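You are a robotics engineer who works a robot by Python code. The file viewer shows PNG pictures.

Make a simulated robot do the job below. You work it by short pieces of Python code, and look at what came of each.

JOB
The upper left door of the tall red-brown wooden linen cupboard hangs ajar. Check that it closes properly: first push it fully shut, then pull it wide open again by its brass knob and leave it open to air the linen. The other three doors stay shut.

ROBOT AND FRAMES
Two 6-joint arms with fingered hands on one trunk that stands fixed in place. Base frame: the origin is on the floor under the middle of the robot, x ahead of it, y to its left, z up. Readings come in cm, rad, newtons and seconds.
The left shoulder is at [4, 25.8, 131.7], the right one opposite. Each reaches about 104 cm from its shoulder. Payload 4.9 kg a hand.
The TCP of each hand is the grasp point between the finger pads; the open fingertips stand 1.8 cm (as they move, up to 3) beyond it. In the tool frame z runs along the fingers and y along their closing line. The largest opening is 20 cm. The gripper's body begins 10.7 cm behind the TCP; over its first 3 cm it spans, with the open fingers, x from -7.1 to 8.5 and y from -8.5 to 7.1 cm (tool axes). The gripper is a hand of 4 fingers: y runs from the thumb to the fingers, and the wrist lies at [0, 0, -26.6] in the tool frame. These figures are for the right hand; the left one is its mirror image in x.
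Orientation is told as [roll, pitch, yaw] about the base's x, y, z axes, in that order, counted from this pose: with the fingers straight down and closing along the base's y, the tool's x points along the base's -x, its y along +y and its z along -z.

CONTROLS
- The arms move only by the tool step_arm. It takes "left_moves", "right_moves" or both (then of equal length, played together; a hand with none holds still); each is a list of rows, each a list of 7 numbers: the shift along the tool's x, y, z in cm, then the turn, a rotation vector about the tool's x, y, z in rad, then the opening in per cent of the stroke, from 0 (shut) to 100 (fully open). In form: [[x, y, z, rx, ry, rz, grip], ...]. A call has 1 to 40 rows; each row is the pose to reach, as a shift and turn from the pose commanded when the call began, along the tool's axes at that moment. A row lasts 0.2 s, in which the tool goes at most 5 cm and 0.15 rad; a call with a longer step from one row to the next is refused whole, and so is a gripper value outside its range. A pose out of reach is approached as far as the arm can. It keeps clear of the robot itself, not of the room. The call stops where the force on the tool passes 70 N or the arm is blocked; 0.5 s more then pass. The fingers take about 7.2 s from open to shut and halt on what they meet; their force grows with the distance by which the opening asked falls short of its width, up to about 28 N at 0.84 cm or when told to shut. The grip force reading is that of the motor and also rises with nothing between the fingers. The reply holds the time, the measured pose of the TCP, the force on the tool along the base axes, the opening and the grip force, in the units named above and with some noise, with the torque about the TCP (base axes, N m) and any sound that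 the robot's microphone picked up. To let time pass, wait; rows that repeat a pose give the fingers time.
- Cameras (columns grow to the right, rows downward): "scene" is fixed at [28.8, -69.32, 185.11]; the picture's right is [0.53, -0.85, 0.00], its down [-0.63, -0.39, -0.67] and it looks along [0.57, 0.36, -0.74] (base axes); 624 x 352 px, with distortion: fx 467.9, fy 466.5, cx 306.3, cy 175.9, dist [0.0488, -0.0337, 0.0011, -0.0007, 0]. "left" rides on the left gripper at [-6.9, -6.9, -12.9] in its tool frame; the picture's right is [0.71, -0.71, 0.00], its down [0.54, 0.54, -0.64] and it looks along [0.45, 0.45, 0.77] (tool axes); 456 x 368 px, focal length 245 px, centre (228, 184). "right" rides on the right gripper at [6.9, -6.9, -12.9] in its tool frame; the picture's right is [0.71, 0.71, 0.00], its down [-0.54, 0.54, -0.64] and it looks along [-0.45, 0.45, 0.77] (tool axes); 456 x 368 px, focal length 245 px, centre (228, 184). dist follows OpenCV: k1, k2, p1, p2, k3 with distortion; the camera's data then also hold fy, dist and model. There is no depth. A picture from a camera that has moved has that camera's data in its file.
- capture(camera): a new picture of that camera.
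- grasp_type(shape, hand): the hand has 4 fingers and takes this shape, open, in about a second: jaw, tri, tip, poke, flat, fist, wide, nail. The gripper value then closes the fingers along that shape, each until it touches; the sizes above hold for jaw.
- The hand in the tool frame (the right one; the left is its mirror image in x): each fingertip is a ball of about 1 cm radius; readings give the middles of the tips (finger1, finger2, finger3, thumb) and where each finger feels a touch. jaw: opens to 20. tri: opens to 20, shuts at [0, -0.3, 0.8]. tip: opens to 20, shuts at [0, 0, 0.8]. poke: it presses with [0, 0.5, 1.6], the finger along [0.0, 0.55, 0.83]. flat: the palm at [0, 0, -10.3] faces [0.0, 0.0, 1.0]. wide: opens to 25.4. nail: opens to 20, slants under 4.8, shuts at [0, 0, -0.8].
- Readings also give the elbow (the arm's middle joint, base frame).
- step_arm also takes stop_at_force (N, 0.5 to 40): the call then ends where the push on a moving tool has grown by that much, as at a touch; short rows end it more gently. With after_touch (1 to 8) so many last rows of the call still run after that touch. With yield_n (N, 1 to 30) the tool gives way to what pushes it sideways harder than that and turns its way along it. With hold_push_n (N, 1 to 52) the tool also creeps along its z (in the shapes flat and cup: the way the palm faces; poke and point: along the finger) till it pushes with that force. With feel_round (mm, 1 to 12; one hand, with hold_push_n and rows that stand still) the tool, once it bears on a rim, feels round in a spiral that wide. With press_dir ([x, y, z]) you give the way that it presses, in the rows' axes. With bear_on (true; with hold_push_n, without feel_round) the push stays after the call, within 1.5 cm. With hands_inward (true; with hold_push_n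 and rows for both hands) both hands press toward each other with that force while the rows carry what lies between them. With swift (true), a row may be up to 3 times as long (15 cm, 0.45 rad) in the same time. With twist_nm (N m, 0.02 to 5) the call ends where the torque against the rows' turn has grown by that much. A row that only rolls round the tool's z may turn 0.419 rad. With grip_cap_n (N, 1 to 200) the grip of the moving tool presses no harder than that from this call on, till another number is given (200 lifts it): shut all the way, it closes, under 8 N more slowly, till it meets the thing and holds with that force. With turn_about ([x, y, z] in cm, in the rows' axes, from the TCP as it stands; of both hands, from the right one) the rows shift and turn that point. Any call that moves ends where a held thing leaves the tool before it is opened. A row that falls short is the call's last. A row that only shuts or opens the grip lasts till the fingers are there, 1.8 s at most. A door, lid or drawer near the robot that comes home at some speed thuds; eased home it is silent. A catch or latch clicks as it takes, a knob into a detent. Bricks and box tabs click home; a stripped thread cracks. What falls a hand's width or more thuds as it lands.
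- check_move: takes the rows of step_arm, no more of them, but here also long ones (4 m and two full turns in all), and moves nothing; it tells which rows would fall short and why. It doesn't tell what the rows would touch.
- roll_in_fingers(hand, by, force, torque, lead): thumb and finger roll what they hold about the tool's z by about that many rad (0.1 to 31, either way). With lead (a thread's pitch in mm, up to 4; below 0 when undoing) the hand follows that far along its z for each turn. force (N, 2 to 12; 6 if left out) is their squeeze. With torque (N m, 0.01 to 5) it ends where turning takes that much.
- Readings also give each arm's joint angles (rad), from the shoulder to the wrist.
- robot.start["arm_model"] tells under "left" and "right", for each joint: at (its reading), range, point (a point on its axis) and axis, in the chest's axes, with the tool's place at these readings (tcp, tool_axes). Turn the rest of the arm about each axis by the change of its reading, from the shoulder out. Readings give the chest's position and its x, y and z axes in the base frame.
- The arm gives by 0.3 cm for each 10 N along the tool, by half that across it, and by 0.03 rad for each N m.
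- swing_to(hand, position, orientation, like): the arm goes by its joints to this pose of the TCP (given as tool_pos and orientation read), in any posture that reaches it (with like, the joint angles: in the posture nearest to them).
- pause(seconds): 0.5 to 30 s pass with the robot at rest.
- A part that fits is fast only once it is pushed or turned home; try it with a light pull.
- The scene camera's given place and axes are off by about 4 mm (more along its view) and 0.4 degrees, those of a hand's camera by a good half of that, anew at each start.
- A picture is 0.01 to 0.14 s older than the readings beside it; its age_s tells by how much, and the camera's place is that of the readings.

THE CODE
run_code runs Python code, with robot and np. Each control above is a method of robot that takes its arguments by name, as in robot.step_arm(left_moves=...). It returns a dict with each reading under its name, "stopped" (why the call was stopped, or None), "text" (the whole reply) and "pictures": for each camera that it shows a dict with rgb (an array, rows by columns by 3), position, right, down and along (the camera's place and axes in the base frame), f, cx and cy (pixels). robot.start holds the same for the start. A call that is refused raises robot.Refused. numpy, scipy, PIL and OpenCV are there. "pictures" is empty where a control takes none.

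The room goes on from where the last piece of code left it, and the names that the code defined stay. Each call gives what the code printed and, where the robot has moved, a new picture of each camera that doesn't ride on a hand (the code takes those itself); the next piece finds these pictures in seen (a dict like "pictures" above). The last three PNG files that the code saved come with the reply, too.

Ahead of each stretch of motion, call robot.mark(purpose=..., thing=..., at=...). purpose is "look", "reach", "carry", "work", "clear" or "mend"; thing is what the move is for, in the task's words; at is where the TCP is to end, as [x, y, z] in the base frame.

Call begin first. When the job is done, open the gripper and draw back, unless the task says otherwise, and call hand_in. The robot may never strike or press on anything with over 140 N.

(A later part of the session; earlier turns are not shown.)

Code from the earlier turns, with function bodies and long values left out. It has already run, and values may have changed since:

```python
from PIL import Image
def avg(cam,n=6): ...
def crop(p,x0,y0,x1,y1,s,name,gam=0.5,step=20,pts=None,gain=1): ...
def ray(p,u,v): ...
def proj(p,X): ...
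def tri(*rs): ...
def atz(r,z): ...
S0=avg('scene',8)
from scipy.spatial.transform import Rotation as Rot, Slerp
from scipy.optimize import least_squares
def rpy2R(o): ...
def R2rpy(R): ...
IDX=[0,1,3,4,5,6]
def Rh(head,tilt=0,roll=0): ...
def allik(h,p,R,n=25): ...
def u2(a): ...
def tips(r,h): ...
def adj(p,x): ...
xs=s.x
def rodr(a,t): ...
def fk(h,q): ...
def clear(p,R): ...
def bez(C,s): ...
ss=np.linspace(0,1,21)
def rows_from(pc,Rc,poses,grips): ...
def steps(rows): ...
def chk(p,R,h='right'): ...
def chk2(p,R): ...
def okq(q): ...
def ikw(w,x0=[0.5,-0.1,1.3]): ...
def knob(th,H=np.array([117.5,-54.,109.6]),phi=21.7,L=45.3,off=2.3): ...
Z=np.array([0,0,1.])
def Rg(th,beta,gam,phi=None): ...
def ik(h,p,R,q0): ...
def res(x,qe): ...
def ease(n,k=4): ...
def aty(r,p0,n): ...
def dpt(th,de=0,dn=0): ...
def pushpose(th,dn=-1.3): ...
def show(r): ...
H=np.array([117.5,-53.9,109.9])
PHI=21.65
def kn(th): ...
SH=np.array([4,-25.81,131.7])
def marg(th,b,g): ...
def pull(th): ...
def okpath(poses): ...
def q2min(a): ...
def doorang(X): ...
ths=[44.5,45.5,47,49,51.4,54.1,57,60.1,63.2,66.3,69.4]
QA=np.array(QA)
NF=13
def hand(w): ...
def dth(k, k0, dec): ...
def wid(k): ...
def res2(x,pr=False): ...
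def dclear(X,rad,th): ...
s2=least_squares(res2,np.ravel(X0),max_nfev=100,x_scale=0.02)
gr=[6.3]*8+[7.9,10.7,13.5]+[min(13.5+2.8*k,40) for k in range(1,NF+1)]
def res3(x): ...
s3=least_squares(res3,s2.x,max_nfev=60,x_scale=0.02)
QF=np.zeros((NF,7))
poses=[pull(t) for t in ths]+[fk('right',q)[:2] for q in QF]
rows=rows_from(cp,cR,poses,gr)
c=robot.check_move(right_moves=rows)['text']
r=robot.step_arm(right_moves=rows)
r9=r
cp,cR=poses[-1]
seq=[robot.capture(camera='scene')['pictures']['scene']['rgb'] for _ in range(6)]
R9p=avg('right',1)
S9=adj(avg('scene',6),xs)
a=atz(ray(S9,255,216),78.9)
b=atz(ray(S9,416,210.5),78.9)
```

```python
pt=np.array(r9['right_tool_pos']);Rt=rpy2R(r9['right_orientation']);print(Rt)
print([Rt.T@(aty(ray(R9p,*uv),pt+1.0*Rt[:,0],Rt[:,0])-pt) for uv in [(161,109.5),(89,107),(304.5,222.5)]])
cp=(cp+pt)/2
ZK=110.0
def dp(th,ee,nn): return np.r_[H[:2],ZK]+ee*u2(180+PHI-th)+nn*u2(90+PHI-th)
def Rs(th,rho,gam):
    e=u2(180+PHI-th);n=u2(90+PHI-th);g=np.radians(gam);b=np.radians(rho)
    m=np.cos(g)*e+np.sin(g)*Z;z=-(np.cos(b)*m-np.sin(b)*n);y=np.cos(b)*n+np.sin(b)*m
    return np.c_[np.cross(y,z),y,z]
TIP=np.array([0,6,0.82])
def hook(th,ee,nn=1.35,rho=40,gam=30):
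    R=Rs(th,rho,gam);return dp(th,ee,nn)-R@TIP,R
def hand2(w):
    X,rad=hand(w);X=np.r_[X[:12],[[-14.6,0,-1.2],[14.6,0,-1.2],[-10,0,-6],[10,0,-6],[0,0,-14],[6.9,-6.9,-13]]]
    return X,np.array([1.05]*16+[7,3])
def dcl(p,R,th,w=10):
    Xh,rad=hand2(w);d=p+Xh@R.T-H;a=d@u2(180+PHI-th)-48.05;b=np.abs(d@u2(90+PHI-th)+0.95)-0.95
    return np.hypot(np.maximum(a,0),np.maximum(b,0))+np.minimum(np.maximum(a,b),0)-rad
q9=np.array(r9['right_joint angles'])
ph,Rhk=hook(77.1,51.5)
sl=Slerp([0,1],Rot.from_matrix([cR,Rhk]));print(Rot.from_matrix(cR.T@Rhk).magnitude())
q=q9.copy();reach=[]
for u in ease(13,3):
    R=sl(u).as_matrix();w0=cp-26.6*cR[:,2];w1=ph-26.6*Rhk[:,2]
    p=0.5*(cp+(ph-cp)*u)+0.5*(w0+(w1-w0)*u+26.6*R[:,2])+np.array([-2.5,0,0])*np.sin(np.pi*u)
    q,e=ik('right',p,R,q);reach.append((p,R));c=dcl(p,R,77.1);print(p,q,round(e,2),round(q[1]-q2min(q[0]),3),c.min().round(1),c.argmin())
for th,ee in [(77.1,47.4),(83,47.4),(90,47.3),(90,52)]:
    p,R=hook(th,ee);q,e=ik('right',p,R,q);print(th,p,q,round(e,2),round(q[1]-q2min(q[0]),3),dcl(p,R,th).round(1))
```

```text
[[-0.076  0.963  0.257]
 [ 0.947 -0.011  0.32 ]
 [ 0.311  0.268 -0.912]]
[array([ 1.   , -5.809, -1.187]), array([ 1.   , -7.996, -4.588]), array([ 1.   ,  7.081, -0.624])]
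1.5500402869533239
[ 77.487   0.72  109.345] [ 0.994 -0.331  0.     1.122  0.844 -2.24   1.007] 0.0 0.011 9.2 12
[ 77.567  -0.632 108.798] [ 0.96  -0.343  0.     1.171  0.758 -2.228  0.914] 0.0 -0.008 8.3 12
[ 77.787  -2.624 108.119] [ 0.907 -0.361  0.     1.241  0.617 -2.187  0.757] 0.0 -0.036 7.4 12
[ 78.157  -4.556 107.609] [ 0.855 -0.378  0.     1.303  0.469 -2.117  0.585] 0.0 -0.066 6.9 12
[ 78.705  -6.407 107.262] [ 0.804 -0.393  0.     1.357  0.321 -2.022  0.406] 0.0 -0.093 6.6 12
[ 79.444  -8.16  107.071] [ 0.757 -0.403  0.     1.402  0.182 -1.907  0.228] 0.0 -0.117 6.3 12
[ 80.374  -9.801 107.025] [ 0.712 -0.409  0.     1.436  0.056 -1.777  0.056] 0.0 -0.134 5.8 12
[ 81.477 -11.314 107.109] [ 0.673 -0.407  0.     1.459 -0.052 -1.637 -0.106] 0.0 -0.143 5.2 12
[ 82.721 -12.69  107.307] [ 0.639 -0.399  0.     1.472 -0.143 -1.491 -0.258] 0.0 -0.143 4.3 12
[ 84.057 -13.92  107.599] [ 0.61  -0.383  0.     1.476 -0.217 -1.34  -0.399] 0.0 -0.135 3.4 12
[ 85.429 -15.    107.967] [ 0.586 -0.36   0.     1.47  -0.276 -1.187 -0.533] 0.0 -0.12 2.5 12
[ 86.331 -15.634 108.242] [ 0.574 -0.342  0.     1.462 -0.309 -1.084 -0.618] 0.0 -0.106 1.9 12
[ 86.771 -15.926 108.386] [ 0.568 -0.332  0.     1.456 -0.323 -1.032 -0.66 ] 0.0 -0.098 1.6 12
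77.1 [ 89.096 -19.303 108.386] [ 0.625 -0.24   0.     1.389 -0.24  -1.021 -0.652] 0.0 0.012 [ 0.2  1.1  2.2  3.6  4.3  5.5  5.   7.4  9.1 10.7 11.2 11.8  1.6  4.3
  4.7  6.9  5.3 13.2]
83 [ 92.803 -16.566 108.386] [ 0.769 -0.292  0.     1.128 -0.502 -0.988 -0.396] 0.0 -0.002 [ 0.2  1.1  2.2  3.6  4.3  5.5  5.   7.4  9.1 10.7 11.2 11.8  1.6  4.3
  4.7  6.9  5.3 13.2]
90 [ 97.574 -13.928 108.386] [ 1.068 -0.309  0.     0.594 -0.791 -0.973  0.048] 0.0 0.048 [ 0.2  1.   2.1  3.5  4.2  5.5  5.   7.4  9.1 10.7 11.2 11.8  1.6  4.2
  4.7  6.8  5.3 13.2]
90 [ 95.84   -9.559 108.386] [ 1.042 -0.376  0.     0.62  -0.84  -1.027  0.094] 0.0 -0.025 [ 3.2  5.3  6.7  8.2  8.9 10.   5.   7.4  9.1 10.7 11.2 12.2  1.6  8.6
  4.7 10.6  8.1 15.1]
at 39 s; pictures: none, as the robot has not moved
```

```python
def mg(p,R):
    w=p-26.57*R[:,2];d=np.linalg.norm(w-SH)
    if d>76.6:return -1
    x,e=ikw(w,[0.9,-0.3,0.9]);return round(x[1]-q2min(x[0]),3)
for gam in [40,45,50,55,60]:
    for rho in [35,40,45,50]:
        print(gam,rho,[float(mg(*hook(th,ee,1.35,rho,gam))) for th,ee in [(77.1,50.5),(77.1,47.4),(82,47.4),(86,47.4),(88,47.3),(90,47.3),(89,50)]],dcl(*hook(77.1,47.4,1.35,rho,gam),77.1)[1:].min().round(1),dcl(*hook(77.1,47.4,1.35,rho,gam),77.1)[-2].round(1))
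```

```text
40 35 [-0.051, 0.028, 0.018, 0.034, 0.052, -1.0, 0.021] 1.0 4.8
40 40 [-0.021, 0.058, 0.036, 0.043, 0.055, 0.073, 0.017] 0.9 5.0
40 45 [0.015, 0.092, 0.06, 0.058, 0.066, 0.077, 0.024] 0.7 5.2
40 50 [0.054, 0.13, 0.089, 0.078, 0.083, 0.089, 0.038] 0.6 5.4
45 35 [-0.02, 0.057, 0.044, 0.055, 0.071, -1.0, 0.039] 1.0 4.6
45 40 [0.007, 0.084, 0.06, 0.063, 0.073, 0.089, 0.034] 0.8 4.8
45 45 [0.039, 0.116, 0.081, 0.076, 0.082, 0.092, 0.039] 0.6 5.1
45 50 [0.075, 0.15, 0.107, 0.094, 0.098, 0.102, 0.051] 0.5 5.3
50 35 [0.014, 0.088, 0.072, 0.078, 0.093, -1.0, 0.059] 0.9 4.3
50 40 [0.037, 0.113, 0.085, 0.084, 0.093, 0.108, 0.053] 0.7 4.6
50 45 [0.066, 0.14, 0.104, 0.096, 0.1, 0.108, 0.056] 0.5 5.0
50 50 [0.097, 0.171, 0.126, 0.112, 0.113, 0.117, 0.066] 0.3 5.2
55 35 [0.049, 0.121, 0.101, 0.104, 0.117, -1.0, 0.081] 0.8 4.1
55 40 [0.069, 0.142, 0.112, 0.107, 0.115, 0.128, 0.074] 0.6 4.5
55 45 [0.093, 0.166, 0.127, 0.117, 0.119, 0.127, 0.075] 0.4 4.8
55 50 [0.121, 0.193, 0.146, 0.13, 0.13, 0.132, 0.082] 0.2 5.2
60 35 [0.085, 0.155, 0.13, 0.13, 0.142, -1.0, 0.105] 0.7 3.8
60 40 [0.101, 0.173, 0.14, 0.132, 0.138, 0.149, 0.096] 0.5 4.3
60 45 [0.122, 0.193, 0.152, 0.139, 0.14, 0.146, 0.095] 0.3 4.7
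60 50 [0.145, 0.215, 0.168, 0.15, 0.148, 0.149, 0.1] 0.1 5.1
at 39 s; pictures: none, as the robot has not moved
```

```python
def hk(th,ee,nn=1.35): return hook(th,ee,nn,42,48)
ph,Rhk=hk(77.1,50.0);qh,e=ik('right',ph,Rhk,[0.75,-0.25,0,1.4,-0.1,-1.3,-0.4]);print(qh,e)
def res4(x,pr=False):
    C=np.linspace(q9,qh,4);C[1:3,IDX]+=x.reshape(2,6);Q=bez(C,ss)
    F=[fk('right',q) for q in Q];Pp=np.array([f[0] for f in F]);RR=np.array([f[1] for f in F])
    cl=np.array([dcl(f[0],f[1],77.1) for f in F]);need=np.minimum(4,cl[-1]+(1-ss[:,None])*10)
    return np.r_[np.diff(Pp,axis=0).ravel(),18*np.diff(RR,axis=0).ravel(),8*np.diff(Q,axis=0).ravel(),3*np.maximum(0,need-cl).ravel(),300*np.maximum(0,q2min(Q[:,0])+0.02-Q[:,1])]
s=least_squares(res4,np.zeros(12),max_nfev=40);C=np.linspace(q9,qh,4);C[1:3,IDX]+=s.x.reshape(2,6)
Q=bez(C,ease(13,3));poses=[fk('right',q)[:2] for q in Q]
for q,(p,R) in zip(Q,poses): print(p,round(q[1]-q2min(q[0]),3),dcl(p,R,77.1).min().round(1))
rows=rows_from(cp,cR,poses,50);print(steps(rows));print(robot.check_move(right_moves=rows)['text'])
print(robot.check_move(right_moves=rows_from(cp,cR,poses+[hk(t,47.3) for t in [77.1,80,83,86,89]]+[hk(89,50)],50))['text'])
```

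```text
[ 0.67  -0.215  0.     1.418  0.103 -1.305 -0.495] 4.1123350258402264e-05
[ 77.857   0.637 109.551] 0.022 8.8
[ 78.539  -0.736 109.4  ] 0.026 7.4
[ 79.429  -2.713 109.186] 0.029 5.8
[ 80.186  -4.602 108.981] 0.029 5.2
[ 80.845  -6.414 108.783] 0.028 5.0
[ 81.452  -8.155 108.591] 0.025 4.8
[ 82.064  -9.826 108.409] 0.022 4.6
[ 82.743 -11.419 108.239] 0.02 4.4
[ 83.559 -12.917 108.077] 0.021 4.0
[ 84.576 -14.302 107.914] 0.025 3.4
[ 85.851 -15.554 107.725] 0.034 2.3
[ 86.865 -16.312 107.565] 0.043 1.6
[ 87.424 -16.67  107.469] 0.049 1.3
(np.float64(2.1788146042678176), np.float64(0.12777384267481173))
every row is in reach
right fingertips at the last pose, as now bent (base frame): [[80.1, -7.7, 98.5], [89.8, -12.7, 109.6], [92.4, -25.5, 118.0], [86.2, -20.6, 104.6]]
every row is in reach
right fingertips at the last pose, as now bent (base frame): [[90.4, -1.0, 98.5], [98.9, -7.9, 109.6], [98.8, -21.0, 118.0], [93.7, -14.9, 104.6]]
at 39 s; pictures: scene
```

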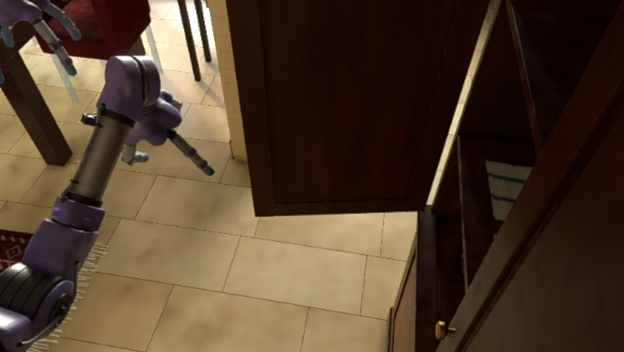

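```python
robot.mark(purpose="reach",thing="brass knob of the upper left door",at=[float(v) for v in hk(77.1,47.3)[0]])
r=robot.step_arm(right_moves=rows);show(r);r10=r;cp,cR=poses[-1];print(cp,R2rpy(cR))
R10=avg('right',6);S10=adj(avg('scene',6),xs)
edge=[dp(77.1,48.05,n)+z*Z for n in (0,-1.85) for z in (-6,-3,0,3)]
crop(R10,180,100,380,280,6,'a.png',gam=0.55,step=10,pts=proj(R10,edge+[tips(r10,'right')[1],dp(77.1,45.2,2.35)]))
crop(S10,170,60,310,230,6,'b.png',gam=0.55,step=10,pts=proj(S10,edge+[tips(r10,'right')[1]]))
t=tips(r10,'right')[1]-H;print(t@u2(180+PHI-77.1),t@u2(90+PHI-77.1),t[2]+H[2])
```

```text
t: 41.7
right_tool_pos: [87.43, -16.64, 107.63]
right_orientation: [0.732, -0.731, -0.968]
right_wrist_force: [0.2, 0.8, 0.5]
right_wrist_torque: [0.02, -0.01, 0.0]
right_gripper_width: 9.85
right_gripper_force: 0.1
right_shape: tip
right_fingertips: [[14.59, -0.03, -1.27], [0.07, 5.94, 0.83], [-14.57, 0.03, -1.23], [-0.01, -5.91, 0.84]]
right_joint angles: [0.67, -0.215, 0.0, 1.421, 0.105, -1.309, -0.494]
right_elbow: [29.18, -17.64, 105.12]
[ 87.424 -16.67  107.469] [ 0.733 -0.733 -0.968]
50.0313015961634 1.3381177639045099 110.07934923736796
at 42 s; pictures: scene, a.png, b.png
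```

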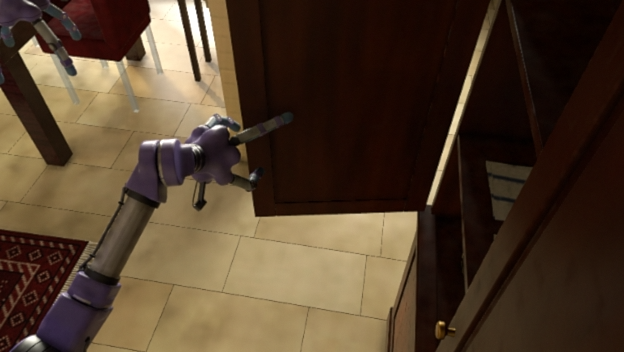

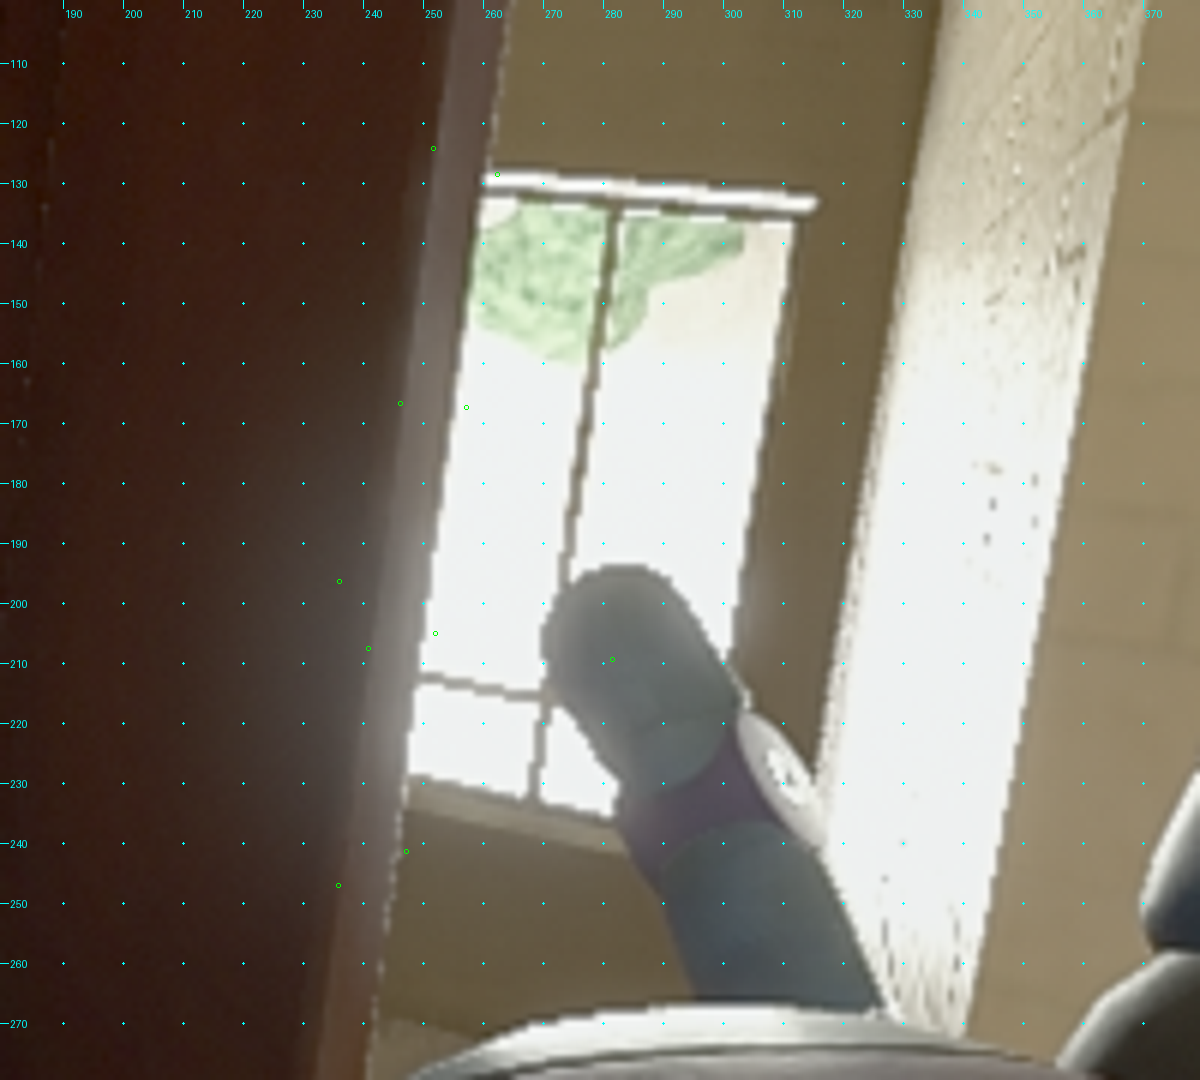

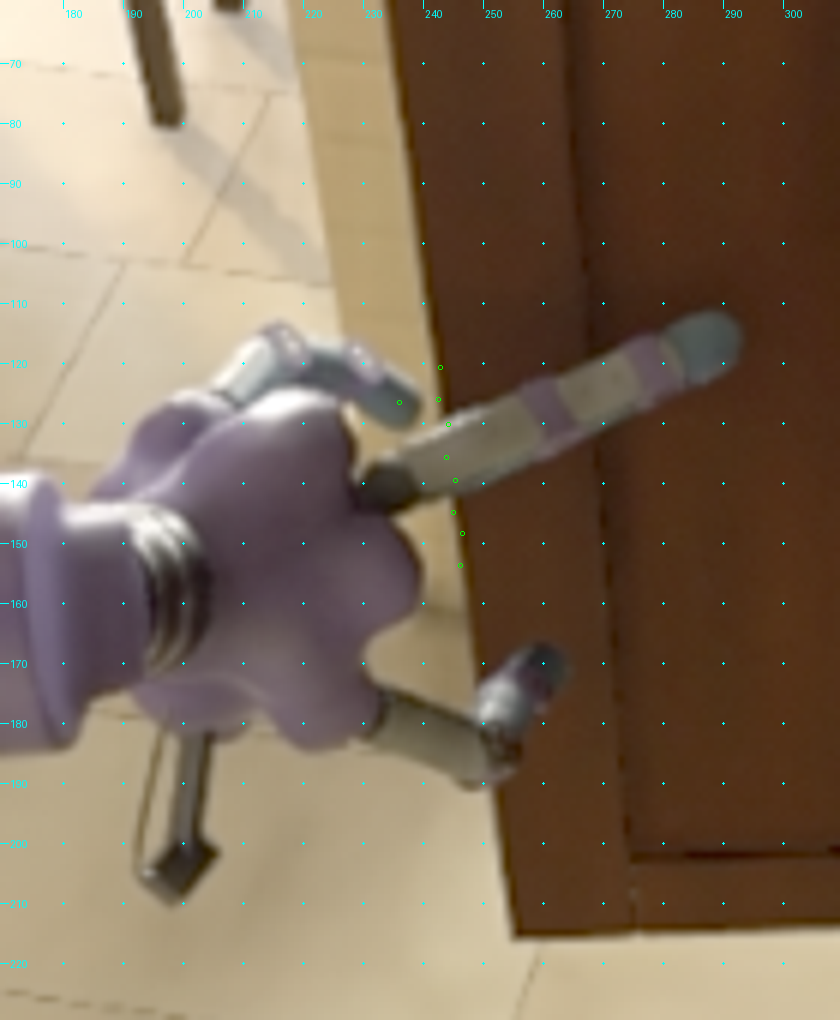

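```python
poses=[hk(77.1,ee,nn) for ee,nn in [(49.55,1.32),(49.05,1.28),(48.55,1.24),(48.1,1.2),(47.75,1.2),(47.5,1.2),(47.3,1.2),(47.1,1.2),(46.9,1.2)]]
r=robot.step_arm(right_moves=rows_from(cp,cR,poses,50),stop_at_force=4);show(r);r11=r
t=tips(r11,'right')[1]-H;print(t@u2(180+PHI-77.1),t@u2(90+PHI-77.1),t[2]+H[2])
R11=avg('right',4);S11=adj(avg('scene',4),xs)
crop(R11,180,100,380,280,5,'a.png',gam=0.55,step=10,pts=proj(R11,edge+[tips(r11,'right')[1],dp(77.1,45.2,2.35)]))
crop(S11,170,60,310,230,6,'b.png',gam=0.55,step=10)
```

```text
t: 44.0
right_tool_pos: [89.05, -19.09, 107.52]
right_orientation: [0.731, -0.732, -0.963]
right_wrist_force: [-1.2, 2.2, 0.1]
right_wrist_torque: [-0.11, 0.0, 0.14]
right_gripper_width: 10.06
right_gripper_force: 0.0
right_shape: tip
right_fingertips: [[14.59, -0.03, -1.27], [0.16, 6.09, 0.75], [-14.57, 0.03, -1.23], [-0.01, -5.91, 0.84]]
right_touch: [-, [-0.36, 6.05, 1.83], -, -]
right_joint angles: [0.709, -0.152, 0.0, 1.367, 0.166, -1.288, -0.506]
right_elbow: [30.56, -20.27, 105.75]
47.29260115216461 1.3322248906910406 110.02199802508184
at 44 s; pictures: scene, a.png, b.png
```

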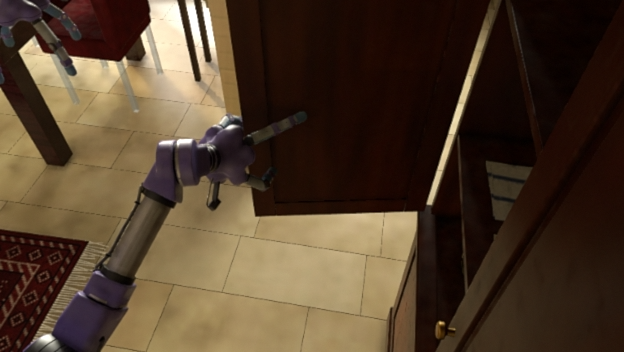

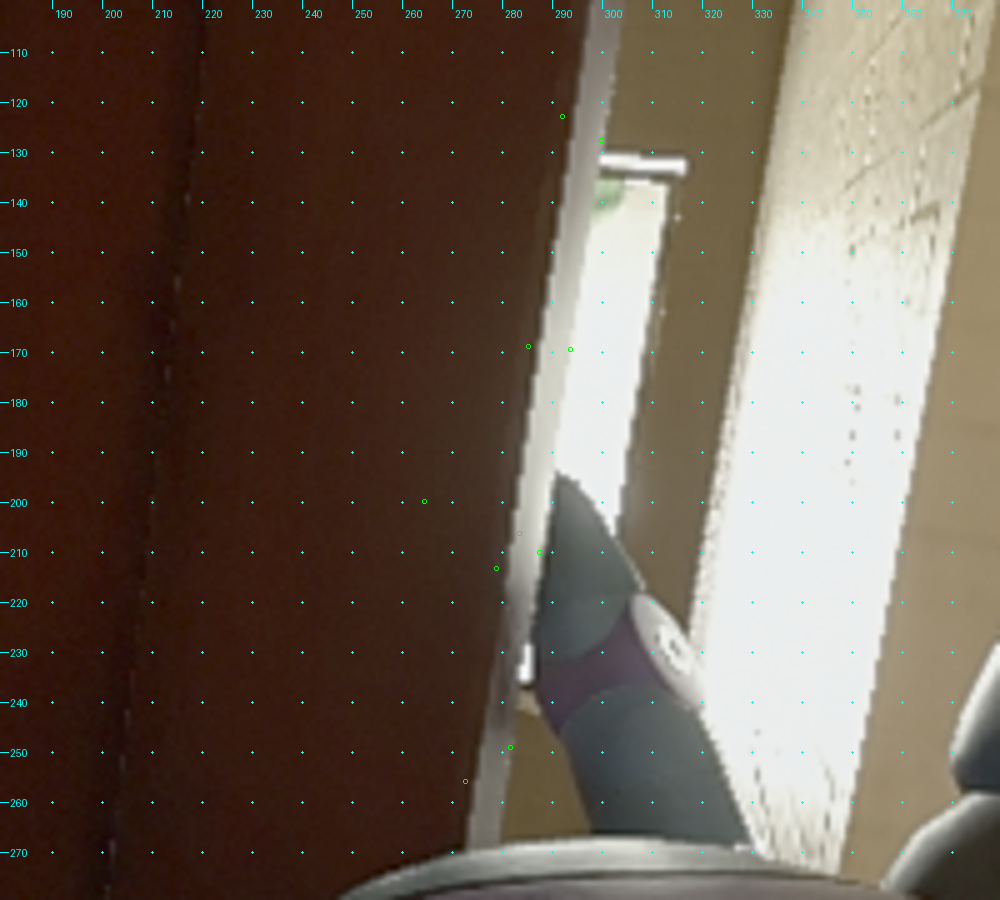

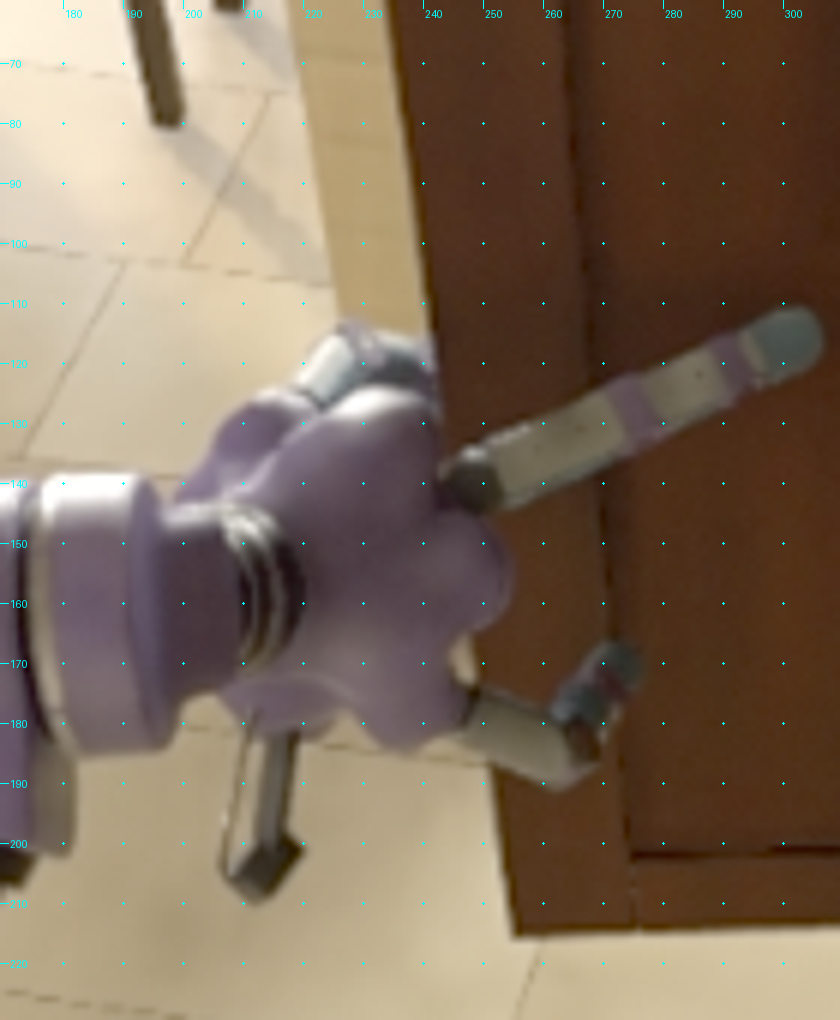

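```python
cp,cR=poses[-1]
poses=[hk(77.1+12.4*u,46.9-0.15*u,1.2) for u in ease(20,2)]
rows=rows_from(cp,cR,poses,50)
c=robot.check_move(right_moves=rows)['text'];print(c)
if c.startswith('every row'):
    robot.mark(purpose="work",thing="upper left door: draw it wide open by its brass knob",at=[float(v) for v in poses[-1][0]])
    r=robot.step_arm(right_moves=rows,stop_at_force=9);show(r);r12=r
    R12=avg('right',4);S12=adj(avg('scene',4),xs)
    crop(R12,180,100,380,280,5,'a.png',gam=0.55,step=10)
    crop(S12,170,40,440,230,4,'b.png',gam=0.55,step=10)
```

```text
every row is in reach
right fingertips at the last pose, as now bent (base frame): [[92.0, -3.8, 98.5], [100.9, -9.9, 110.0], [100.1, -23.9, 118.0], [94.7, -18.4, 104.2]]
t: 48.4
right_tool_pos: [97.03, -13.72, 107.44]
right_orientation: [0.735, -0.741, -1.175]
right_wrist_force: [-2.7, 6.3, -1.1]
right_wrist_torque: [-0.15, -0.02, 0.36]
right_gripper_width: 9.93
right_gripper_force: 0.0
right_shape: tip
right_fingertips: [[14.59, -0.03, -1.27], [-0.1, 6.08, 0.82], [-14.57, 0.03, -1.23], [-0.01, -5.91, 0.84]]
right_touch: [-, [-0.55, 5.98, 1.88], -, -]
right_joint angles: [1.038, -0.257, 0.0, 0.749, -0.311, -1.065, -0.103]
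right_elbow: [37.08, -16.38, 115.84]
at 48 s; pictures: scene, a.png, b.png
```

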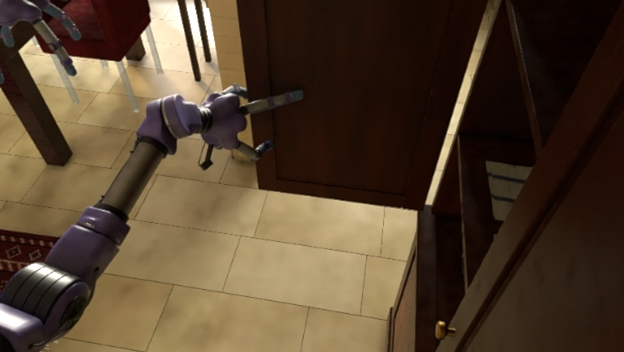

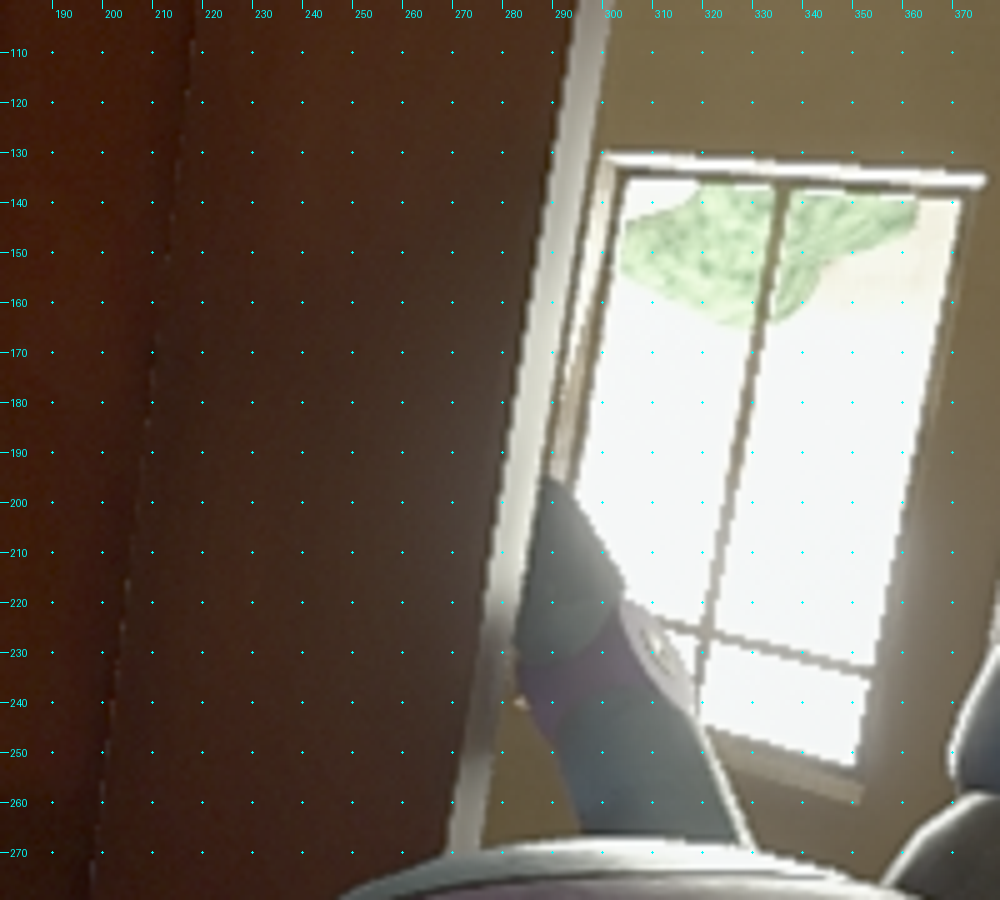

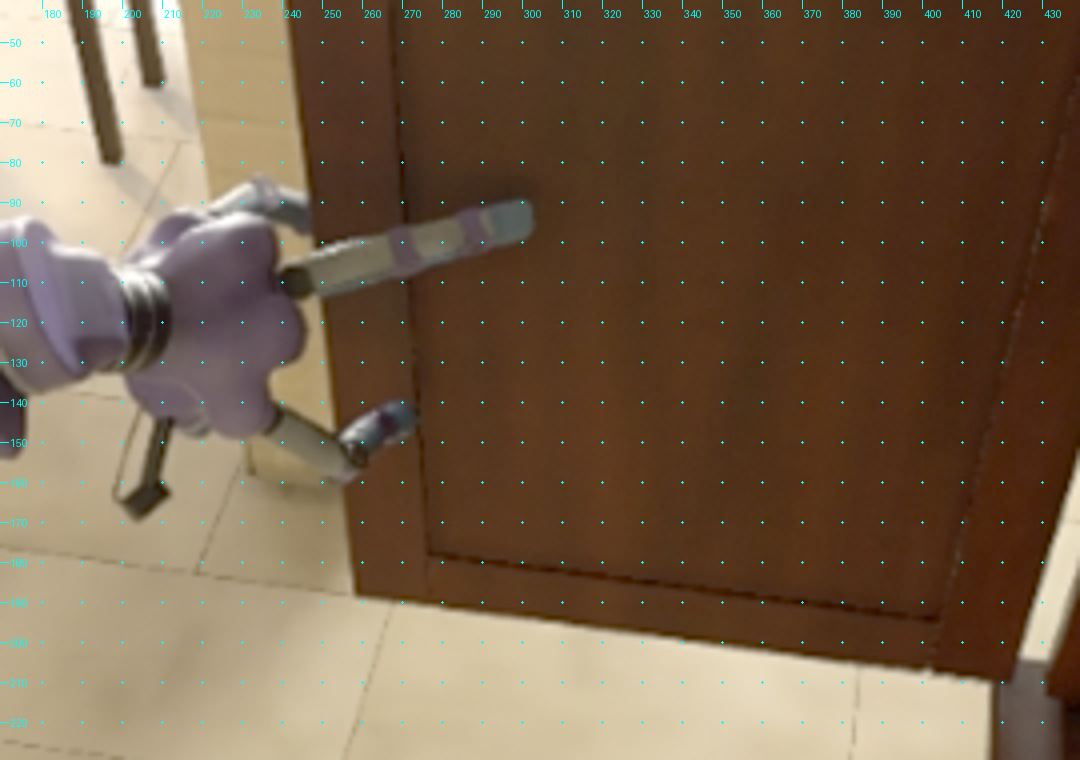

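```python
cp,cR=poses[-1]
path=[(47.2,1.22),(48.0,1.3),(49.0,1.25),(49.9,0.6),(50.5,-0.9),(50.7,-3),(50.6,-5.5),(50.3,-8.2),(49.9,-11),(49.5,-13.6),(49.2,-15.8),(49,-17.3),(48.9,-18)]
poses=[(hk(89.5,ee,nn)[0]+Z*max(0,-nn)*0.15,cR) for ee,nn in path]
gr=[50+2.7*k for k in range(len(poses))]
print([float(dcl(p,R,89.5,g/5).min().round(1)) for (p,R),g in zip(poses,gr)],[float(mg(*x)) for x in poses])
rows=rows_from(cp,cR,poses,gr)
c=robot.check_move(right_moves=rows)['text'];print(c)
if c.startswith('every row'):
    robot.mark(purpose="clear",thing="brass knob of the upper left door",at=[float(v) for v in poses[-1][0]])
    r=robot.step_arm(right_moves=rows);show(r);r13=r
    S13=adj(avg('scene',6),xs);R13=avg('right',3)
    crop(S13,230,150,520,352,4,'b.png',gam=0.5,step=10);crop(R13,0,0,456,368,2,'a.png',gam=0.55)
```

```text
[0.1, 0.4, 1.0, 1.5, 1.9, 2.3, 3.1, 4.8, 7.0, 9.2, 11.2, 12.4, 12.9] [0.096, 0.083, 0.065, 0.041, 0.012, -0.018, -0.048, -0.073, -0.095, -0.113, -0.129, -0.139, -0.143]
right hand would fall short: row 6, 7, 8, 9, 10, 11, 12, 13 (row 6: the arm would meet the robot's body; short by 1.1 cm and 0.0 rad; no clear posture reaches the last pose from here; it does with the tool turned by [0.14, 0.175, 0.122] rad about the base axes)
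right fingertips at the last pose, as now bent (base frame): [[73.4, -9.0, 101.2], [82.3, -15.3, 112.8], [81.6, -29.1, 120.7], [76.1, -23.6, 106.9]]
at 48 s; pictures: scene
```

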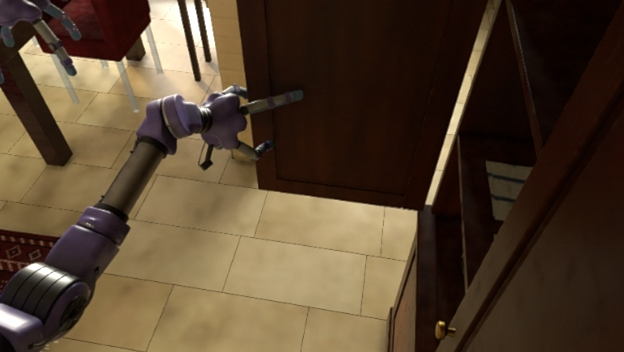

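```python
path=[(47.2,1.22,0),(48.0,1.3,0.1),(49.0,1.25,0.4),(49.9,0.6,1.1),(50.3,-0.9,2.3),(50.3,-3,3.8),(49.9,-5.5,5.3),(49.2,-8.2,6.6),(48.2,-11,7.7),(47.1,-13.6,8.5),(46.1,-15.8,9.1),(45.4,-17.3,9.4),(45.1,-18,9.5)]
poses=[(hk(89.5,ee,nn)[0]+Z*dz,cR) for ee,nn,dz in path]
print([float(dcl(p,R,89.5,g/5).min().round(1)) for (p,R),g in zip(poses,gr)],[float(mg(*x)) for x in poses])
rows=rows_from(cp,cR,poses,gr)
c=robot.check_move(right_moves=rows)['text'];print(c)
if c.startswith('every row'):
    robot.mark(purpose="clear",thing="brass knob of the upper left door",at=[float(v) for v in poses[-1][0]])
    r=robot.step_arm(right_moves=rows);show(r);r13=r
    S13=adj(avg('scene',6),xs);R13=avg('right',3)
    crop(S13,230,150,520,352,4,'b.png',gam=0.5,step=10);crop(R13,0,0,456,368,2,'a.png',gam=0.55)
```

```text
[0.1, 0.4, 1.0, 1.5, 1.7, 1.9, 2.5, 4.3, 6.6, 8.9, 10.9, 12.2, 12.7] [0.096, 0.083, 0.066, 0.042, 0.017, -0.005, -0.024, -0.034, -0.034, -0.023, -0.007, 0.008, 0.015]
right hand would fall short: row 7, 8, 9, 10, 11, 12, 13 (row 7: the arm would meet the robot's body; short by 3.2 cm and 0.0 rad; another posture of the arm reaches the last pose)
right fingertips at the last pose, as now bent (base frame): [[74.8, -12.5, 108.0], [83.7, -18.8, 119.6], [83.0, -32.6, 127.5], [77.5, -27.1, 113.7]]
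at 48 s; pictures: scene
```

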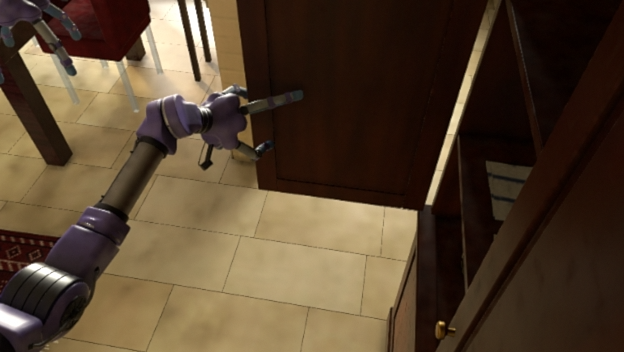

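```python
path=[(47.2,1.22,0,0),(48.0,1.3,0.1,0),(49.0,1.25,0.3,0.3),(49.9,0.6,0.8,1.3),(50.3,-0.9,1.6,3.5),(50.4,-3,2.6,6.5),(50.2,-5.5,3.7,9.5),(49.7,-8.2,4.7,12),(49,-11,5.5,13.5),(48.3,-13.6,6.2,14.5),(47.6,-15.8,6.7,15),(47.2,-17.3,6.9,15),(47,-18,7,15)]
poses=[]
for ee,nn,dz,yw in path:
    R=Rot.from_rotvec([0,0,np.radians(yw)]).as_matrix()@cR;poses.append((dp(89.5,ee,nn)+Z*dz-R@TIP,R))
cl=[float(dcl(p,R,89.5,g/5).min().round(1)) for (p,R),g in zip(poses,gr)];print(cl,[float(mg(*x)) for x in poses])
rows=rows_from(cp,cR,poses,gr)
c=robot.check_move(right_moves=rows)['text'];print(c)
if c.startswith('every row') and min(cl[3:])>1.2:
    robot.mark(purpose="clear",thing="brass knob of the upper left door",at=[float(v) for v in poses[-1][0]])
    r=robot.step_arm(right_moves=rows);show(r);r13=r
    S13=adj(avg('scene',6),xs);R13=avg('right',3)
    crop(S13,230,150,520,352,4,'b.png',gam=0.5,step=10);crop(R13,0,0,456,368,2,'a.png',gam=0.55)
```

```text
[0.1, 0.4, 1.0, 1.5, 1.8, 2.1, 3.0, 4.8, 7.1, 9.4, 11.4, 12.7, 13.2] [0.096, 0.083, 0.067, 0.047, 0.035, 0.03, 0.035, 0.051, 0.07, 0.094, 0.119, 0.133, 0.14]
every row is in reach
right fingertips at the last pose, as now bent (base frame): [[72.8, -13.3, 105.5], [83.0, -17.1, 117.1], [85.9, -30.6, 125.0], [79.2, -26.7, 111.1]]
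t: 51.4
right_tool_pos: [80.56, -21.94, 114.55]
right_orientation: [0.731, -0.735, -0.918]
right_wrist_force: [0.4, -0.3, 0.3]
right_wrist_torque: [0.0, 0.0, 0.04]
right_gripper_width: 16.38
right_gripper_force: 0.0
right_shape: tip
right_fingertips: [[14.59, -0.03, -1.27], [-0.01, 9.18, 0.89], [-14.57, 0.03, -1.23], [-0.01, -9.25, 0.96]]
right_joint angles: [0.613, -0.108, 0.0, 1.749, 0.4, -1.646, -0.466]
right_elbow: [28.1, -21.79, 103.11]
at 51 s; pictures: scene, b.png, a.png
```

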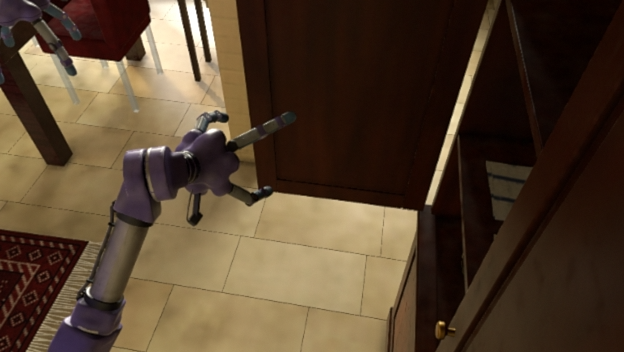

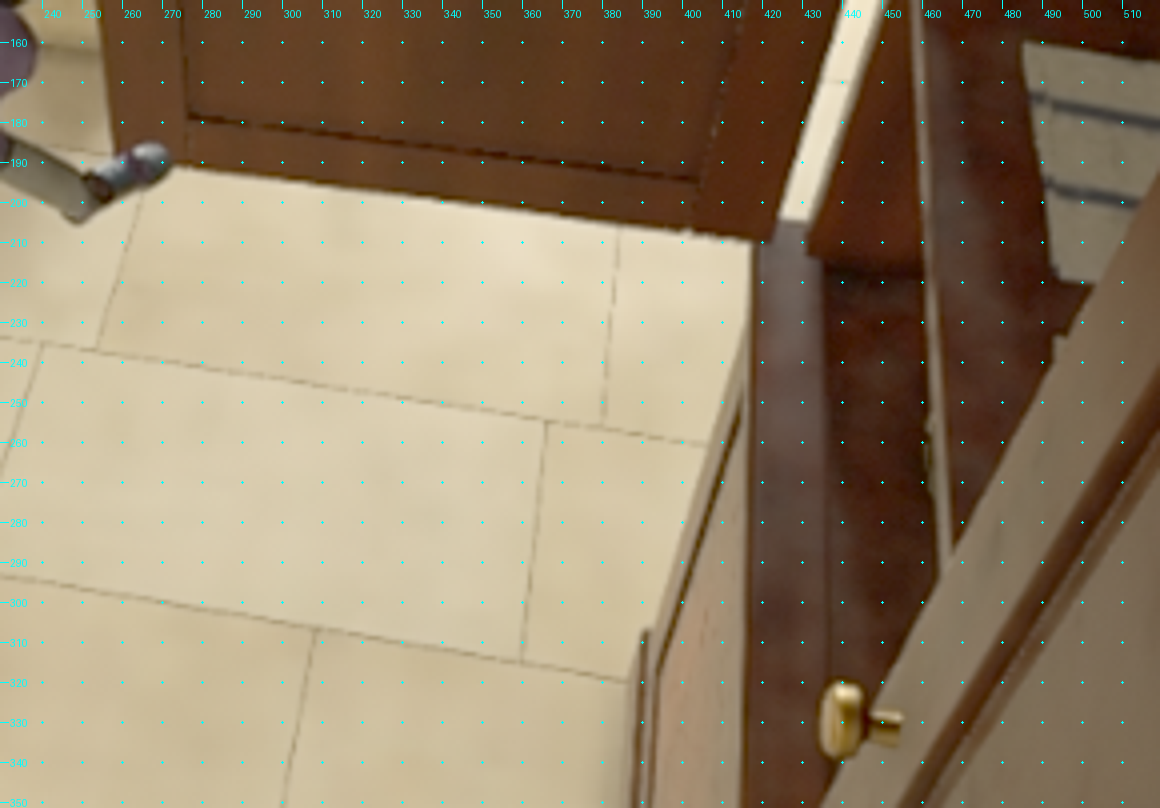

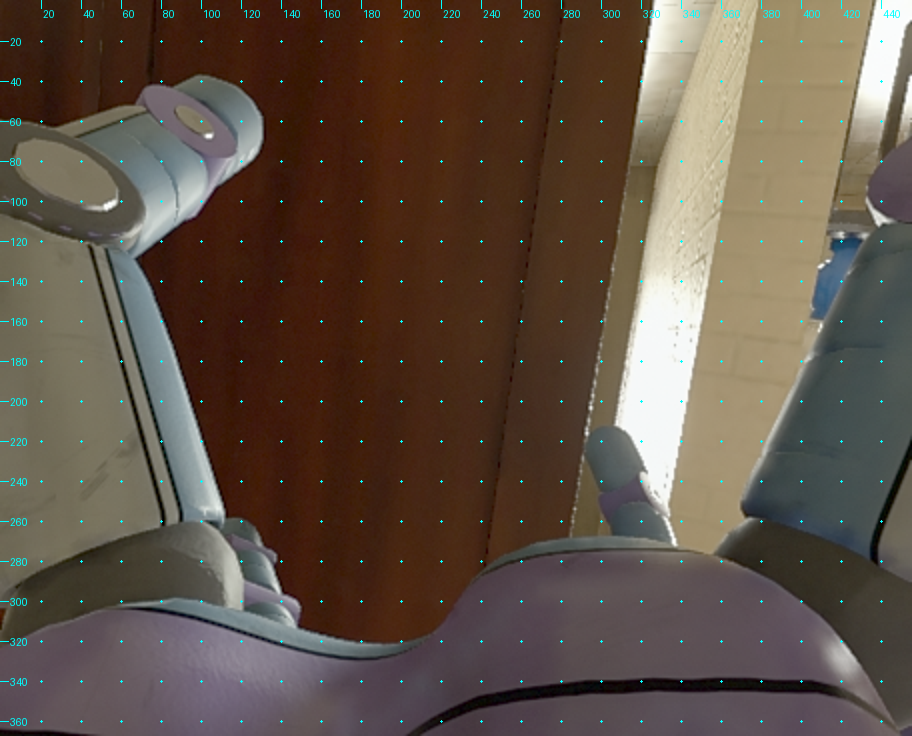

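```python
a=atz(ray(S13,275,190.5),78.9);b=atz(ray(S13,416,209.3),78.9)
print('door angle',180+PHI-np.degrees(np.arctan2(*(a-b)[1::-1])))
```

```text
door angle 89.47336351545435
at 51 s; pictures: none, as the robot has not moved
```

Request:
hand_in()

```text
Handed in.
```

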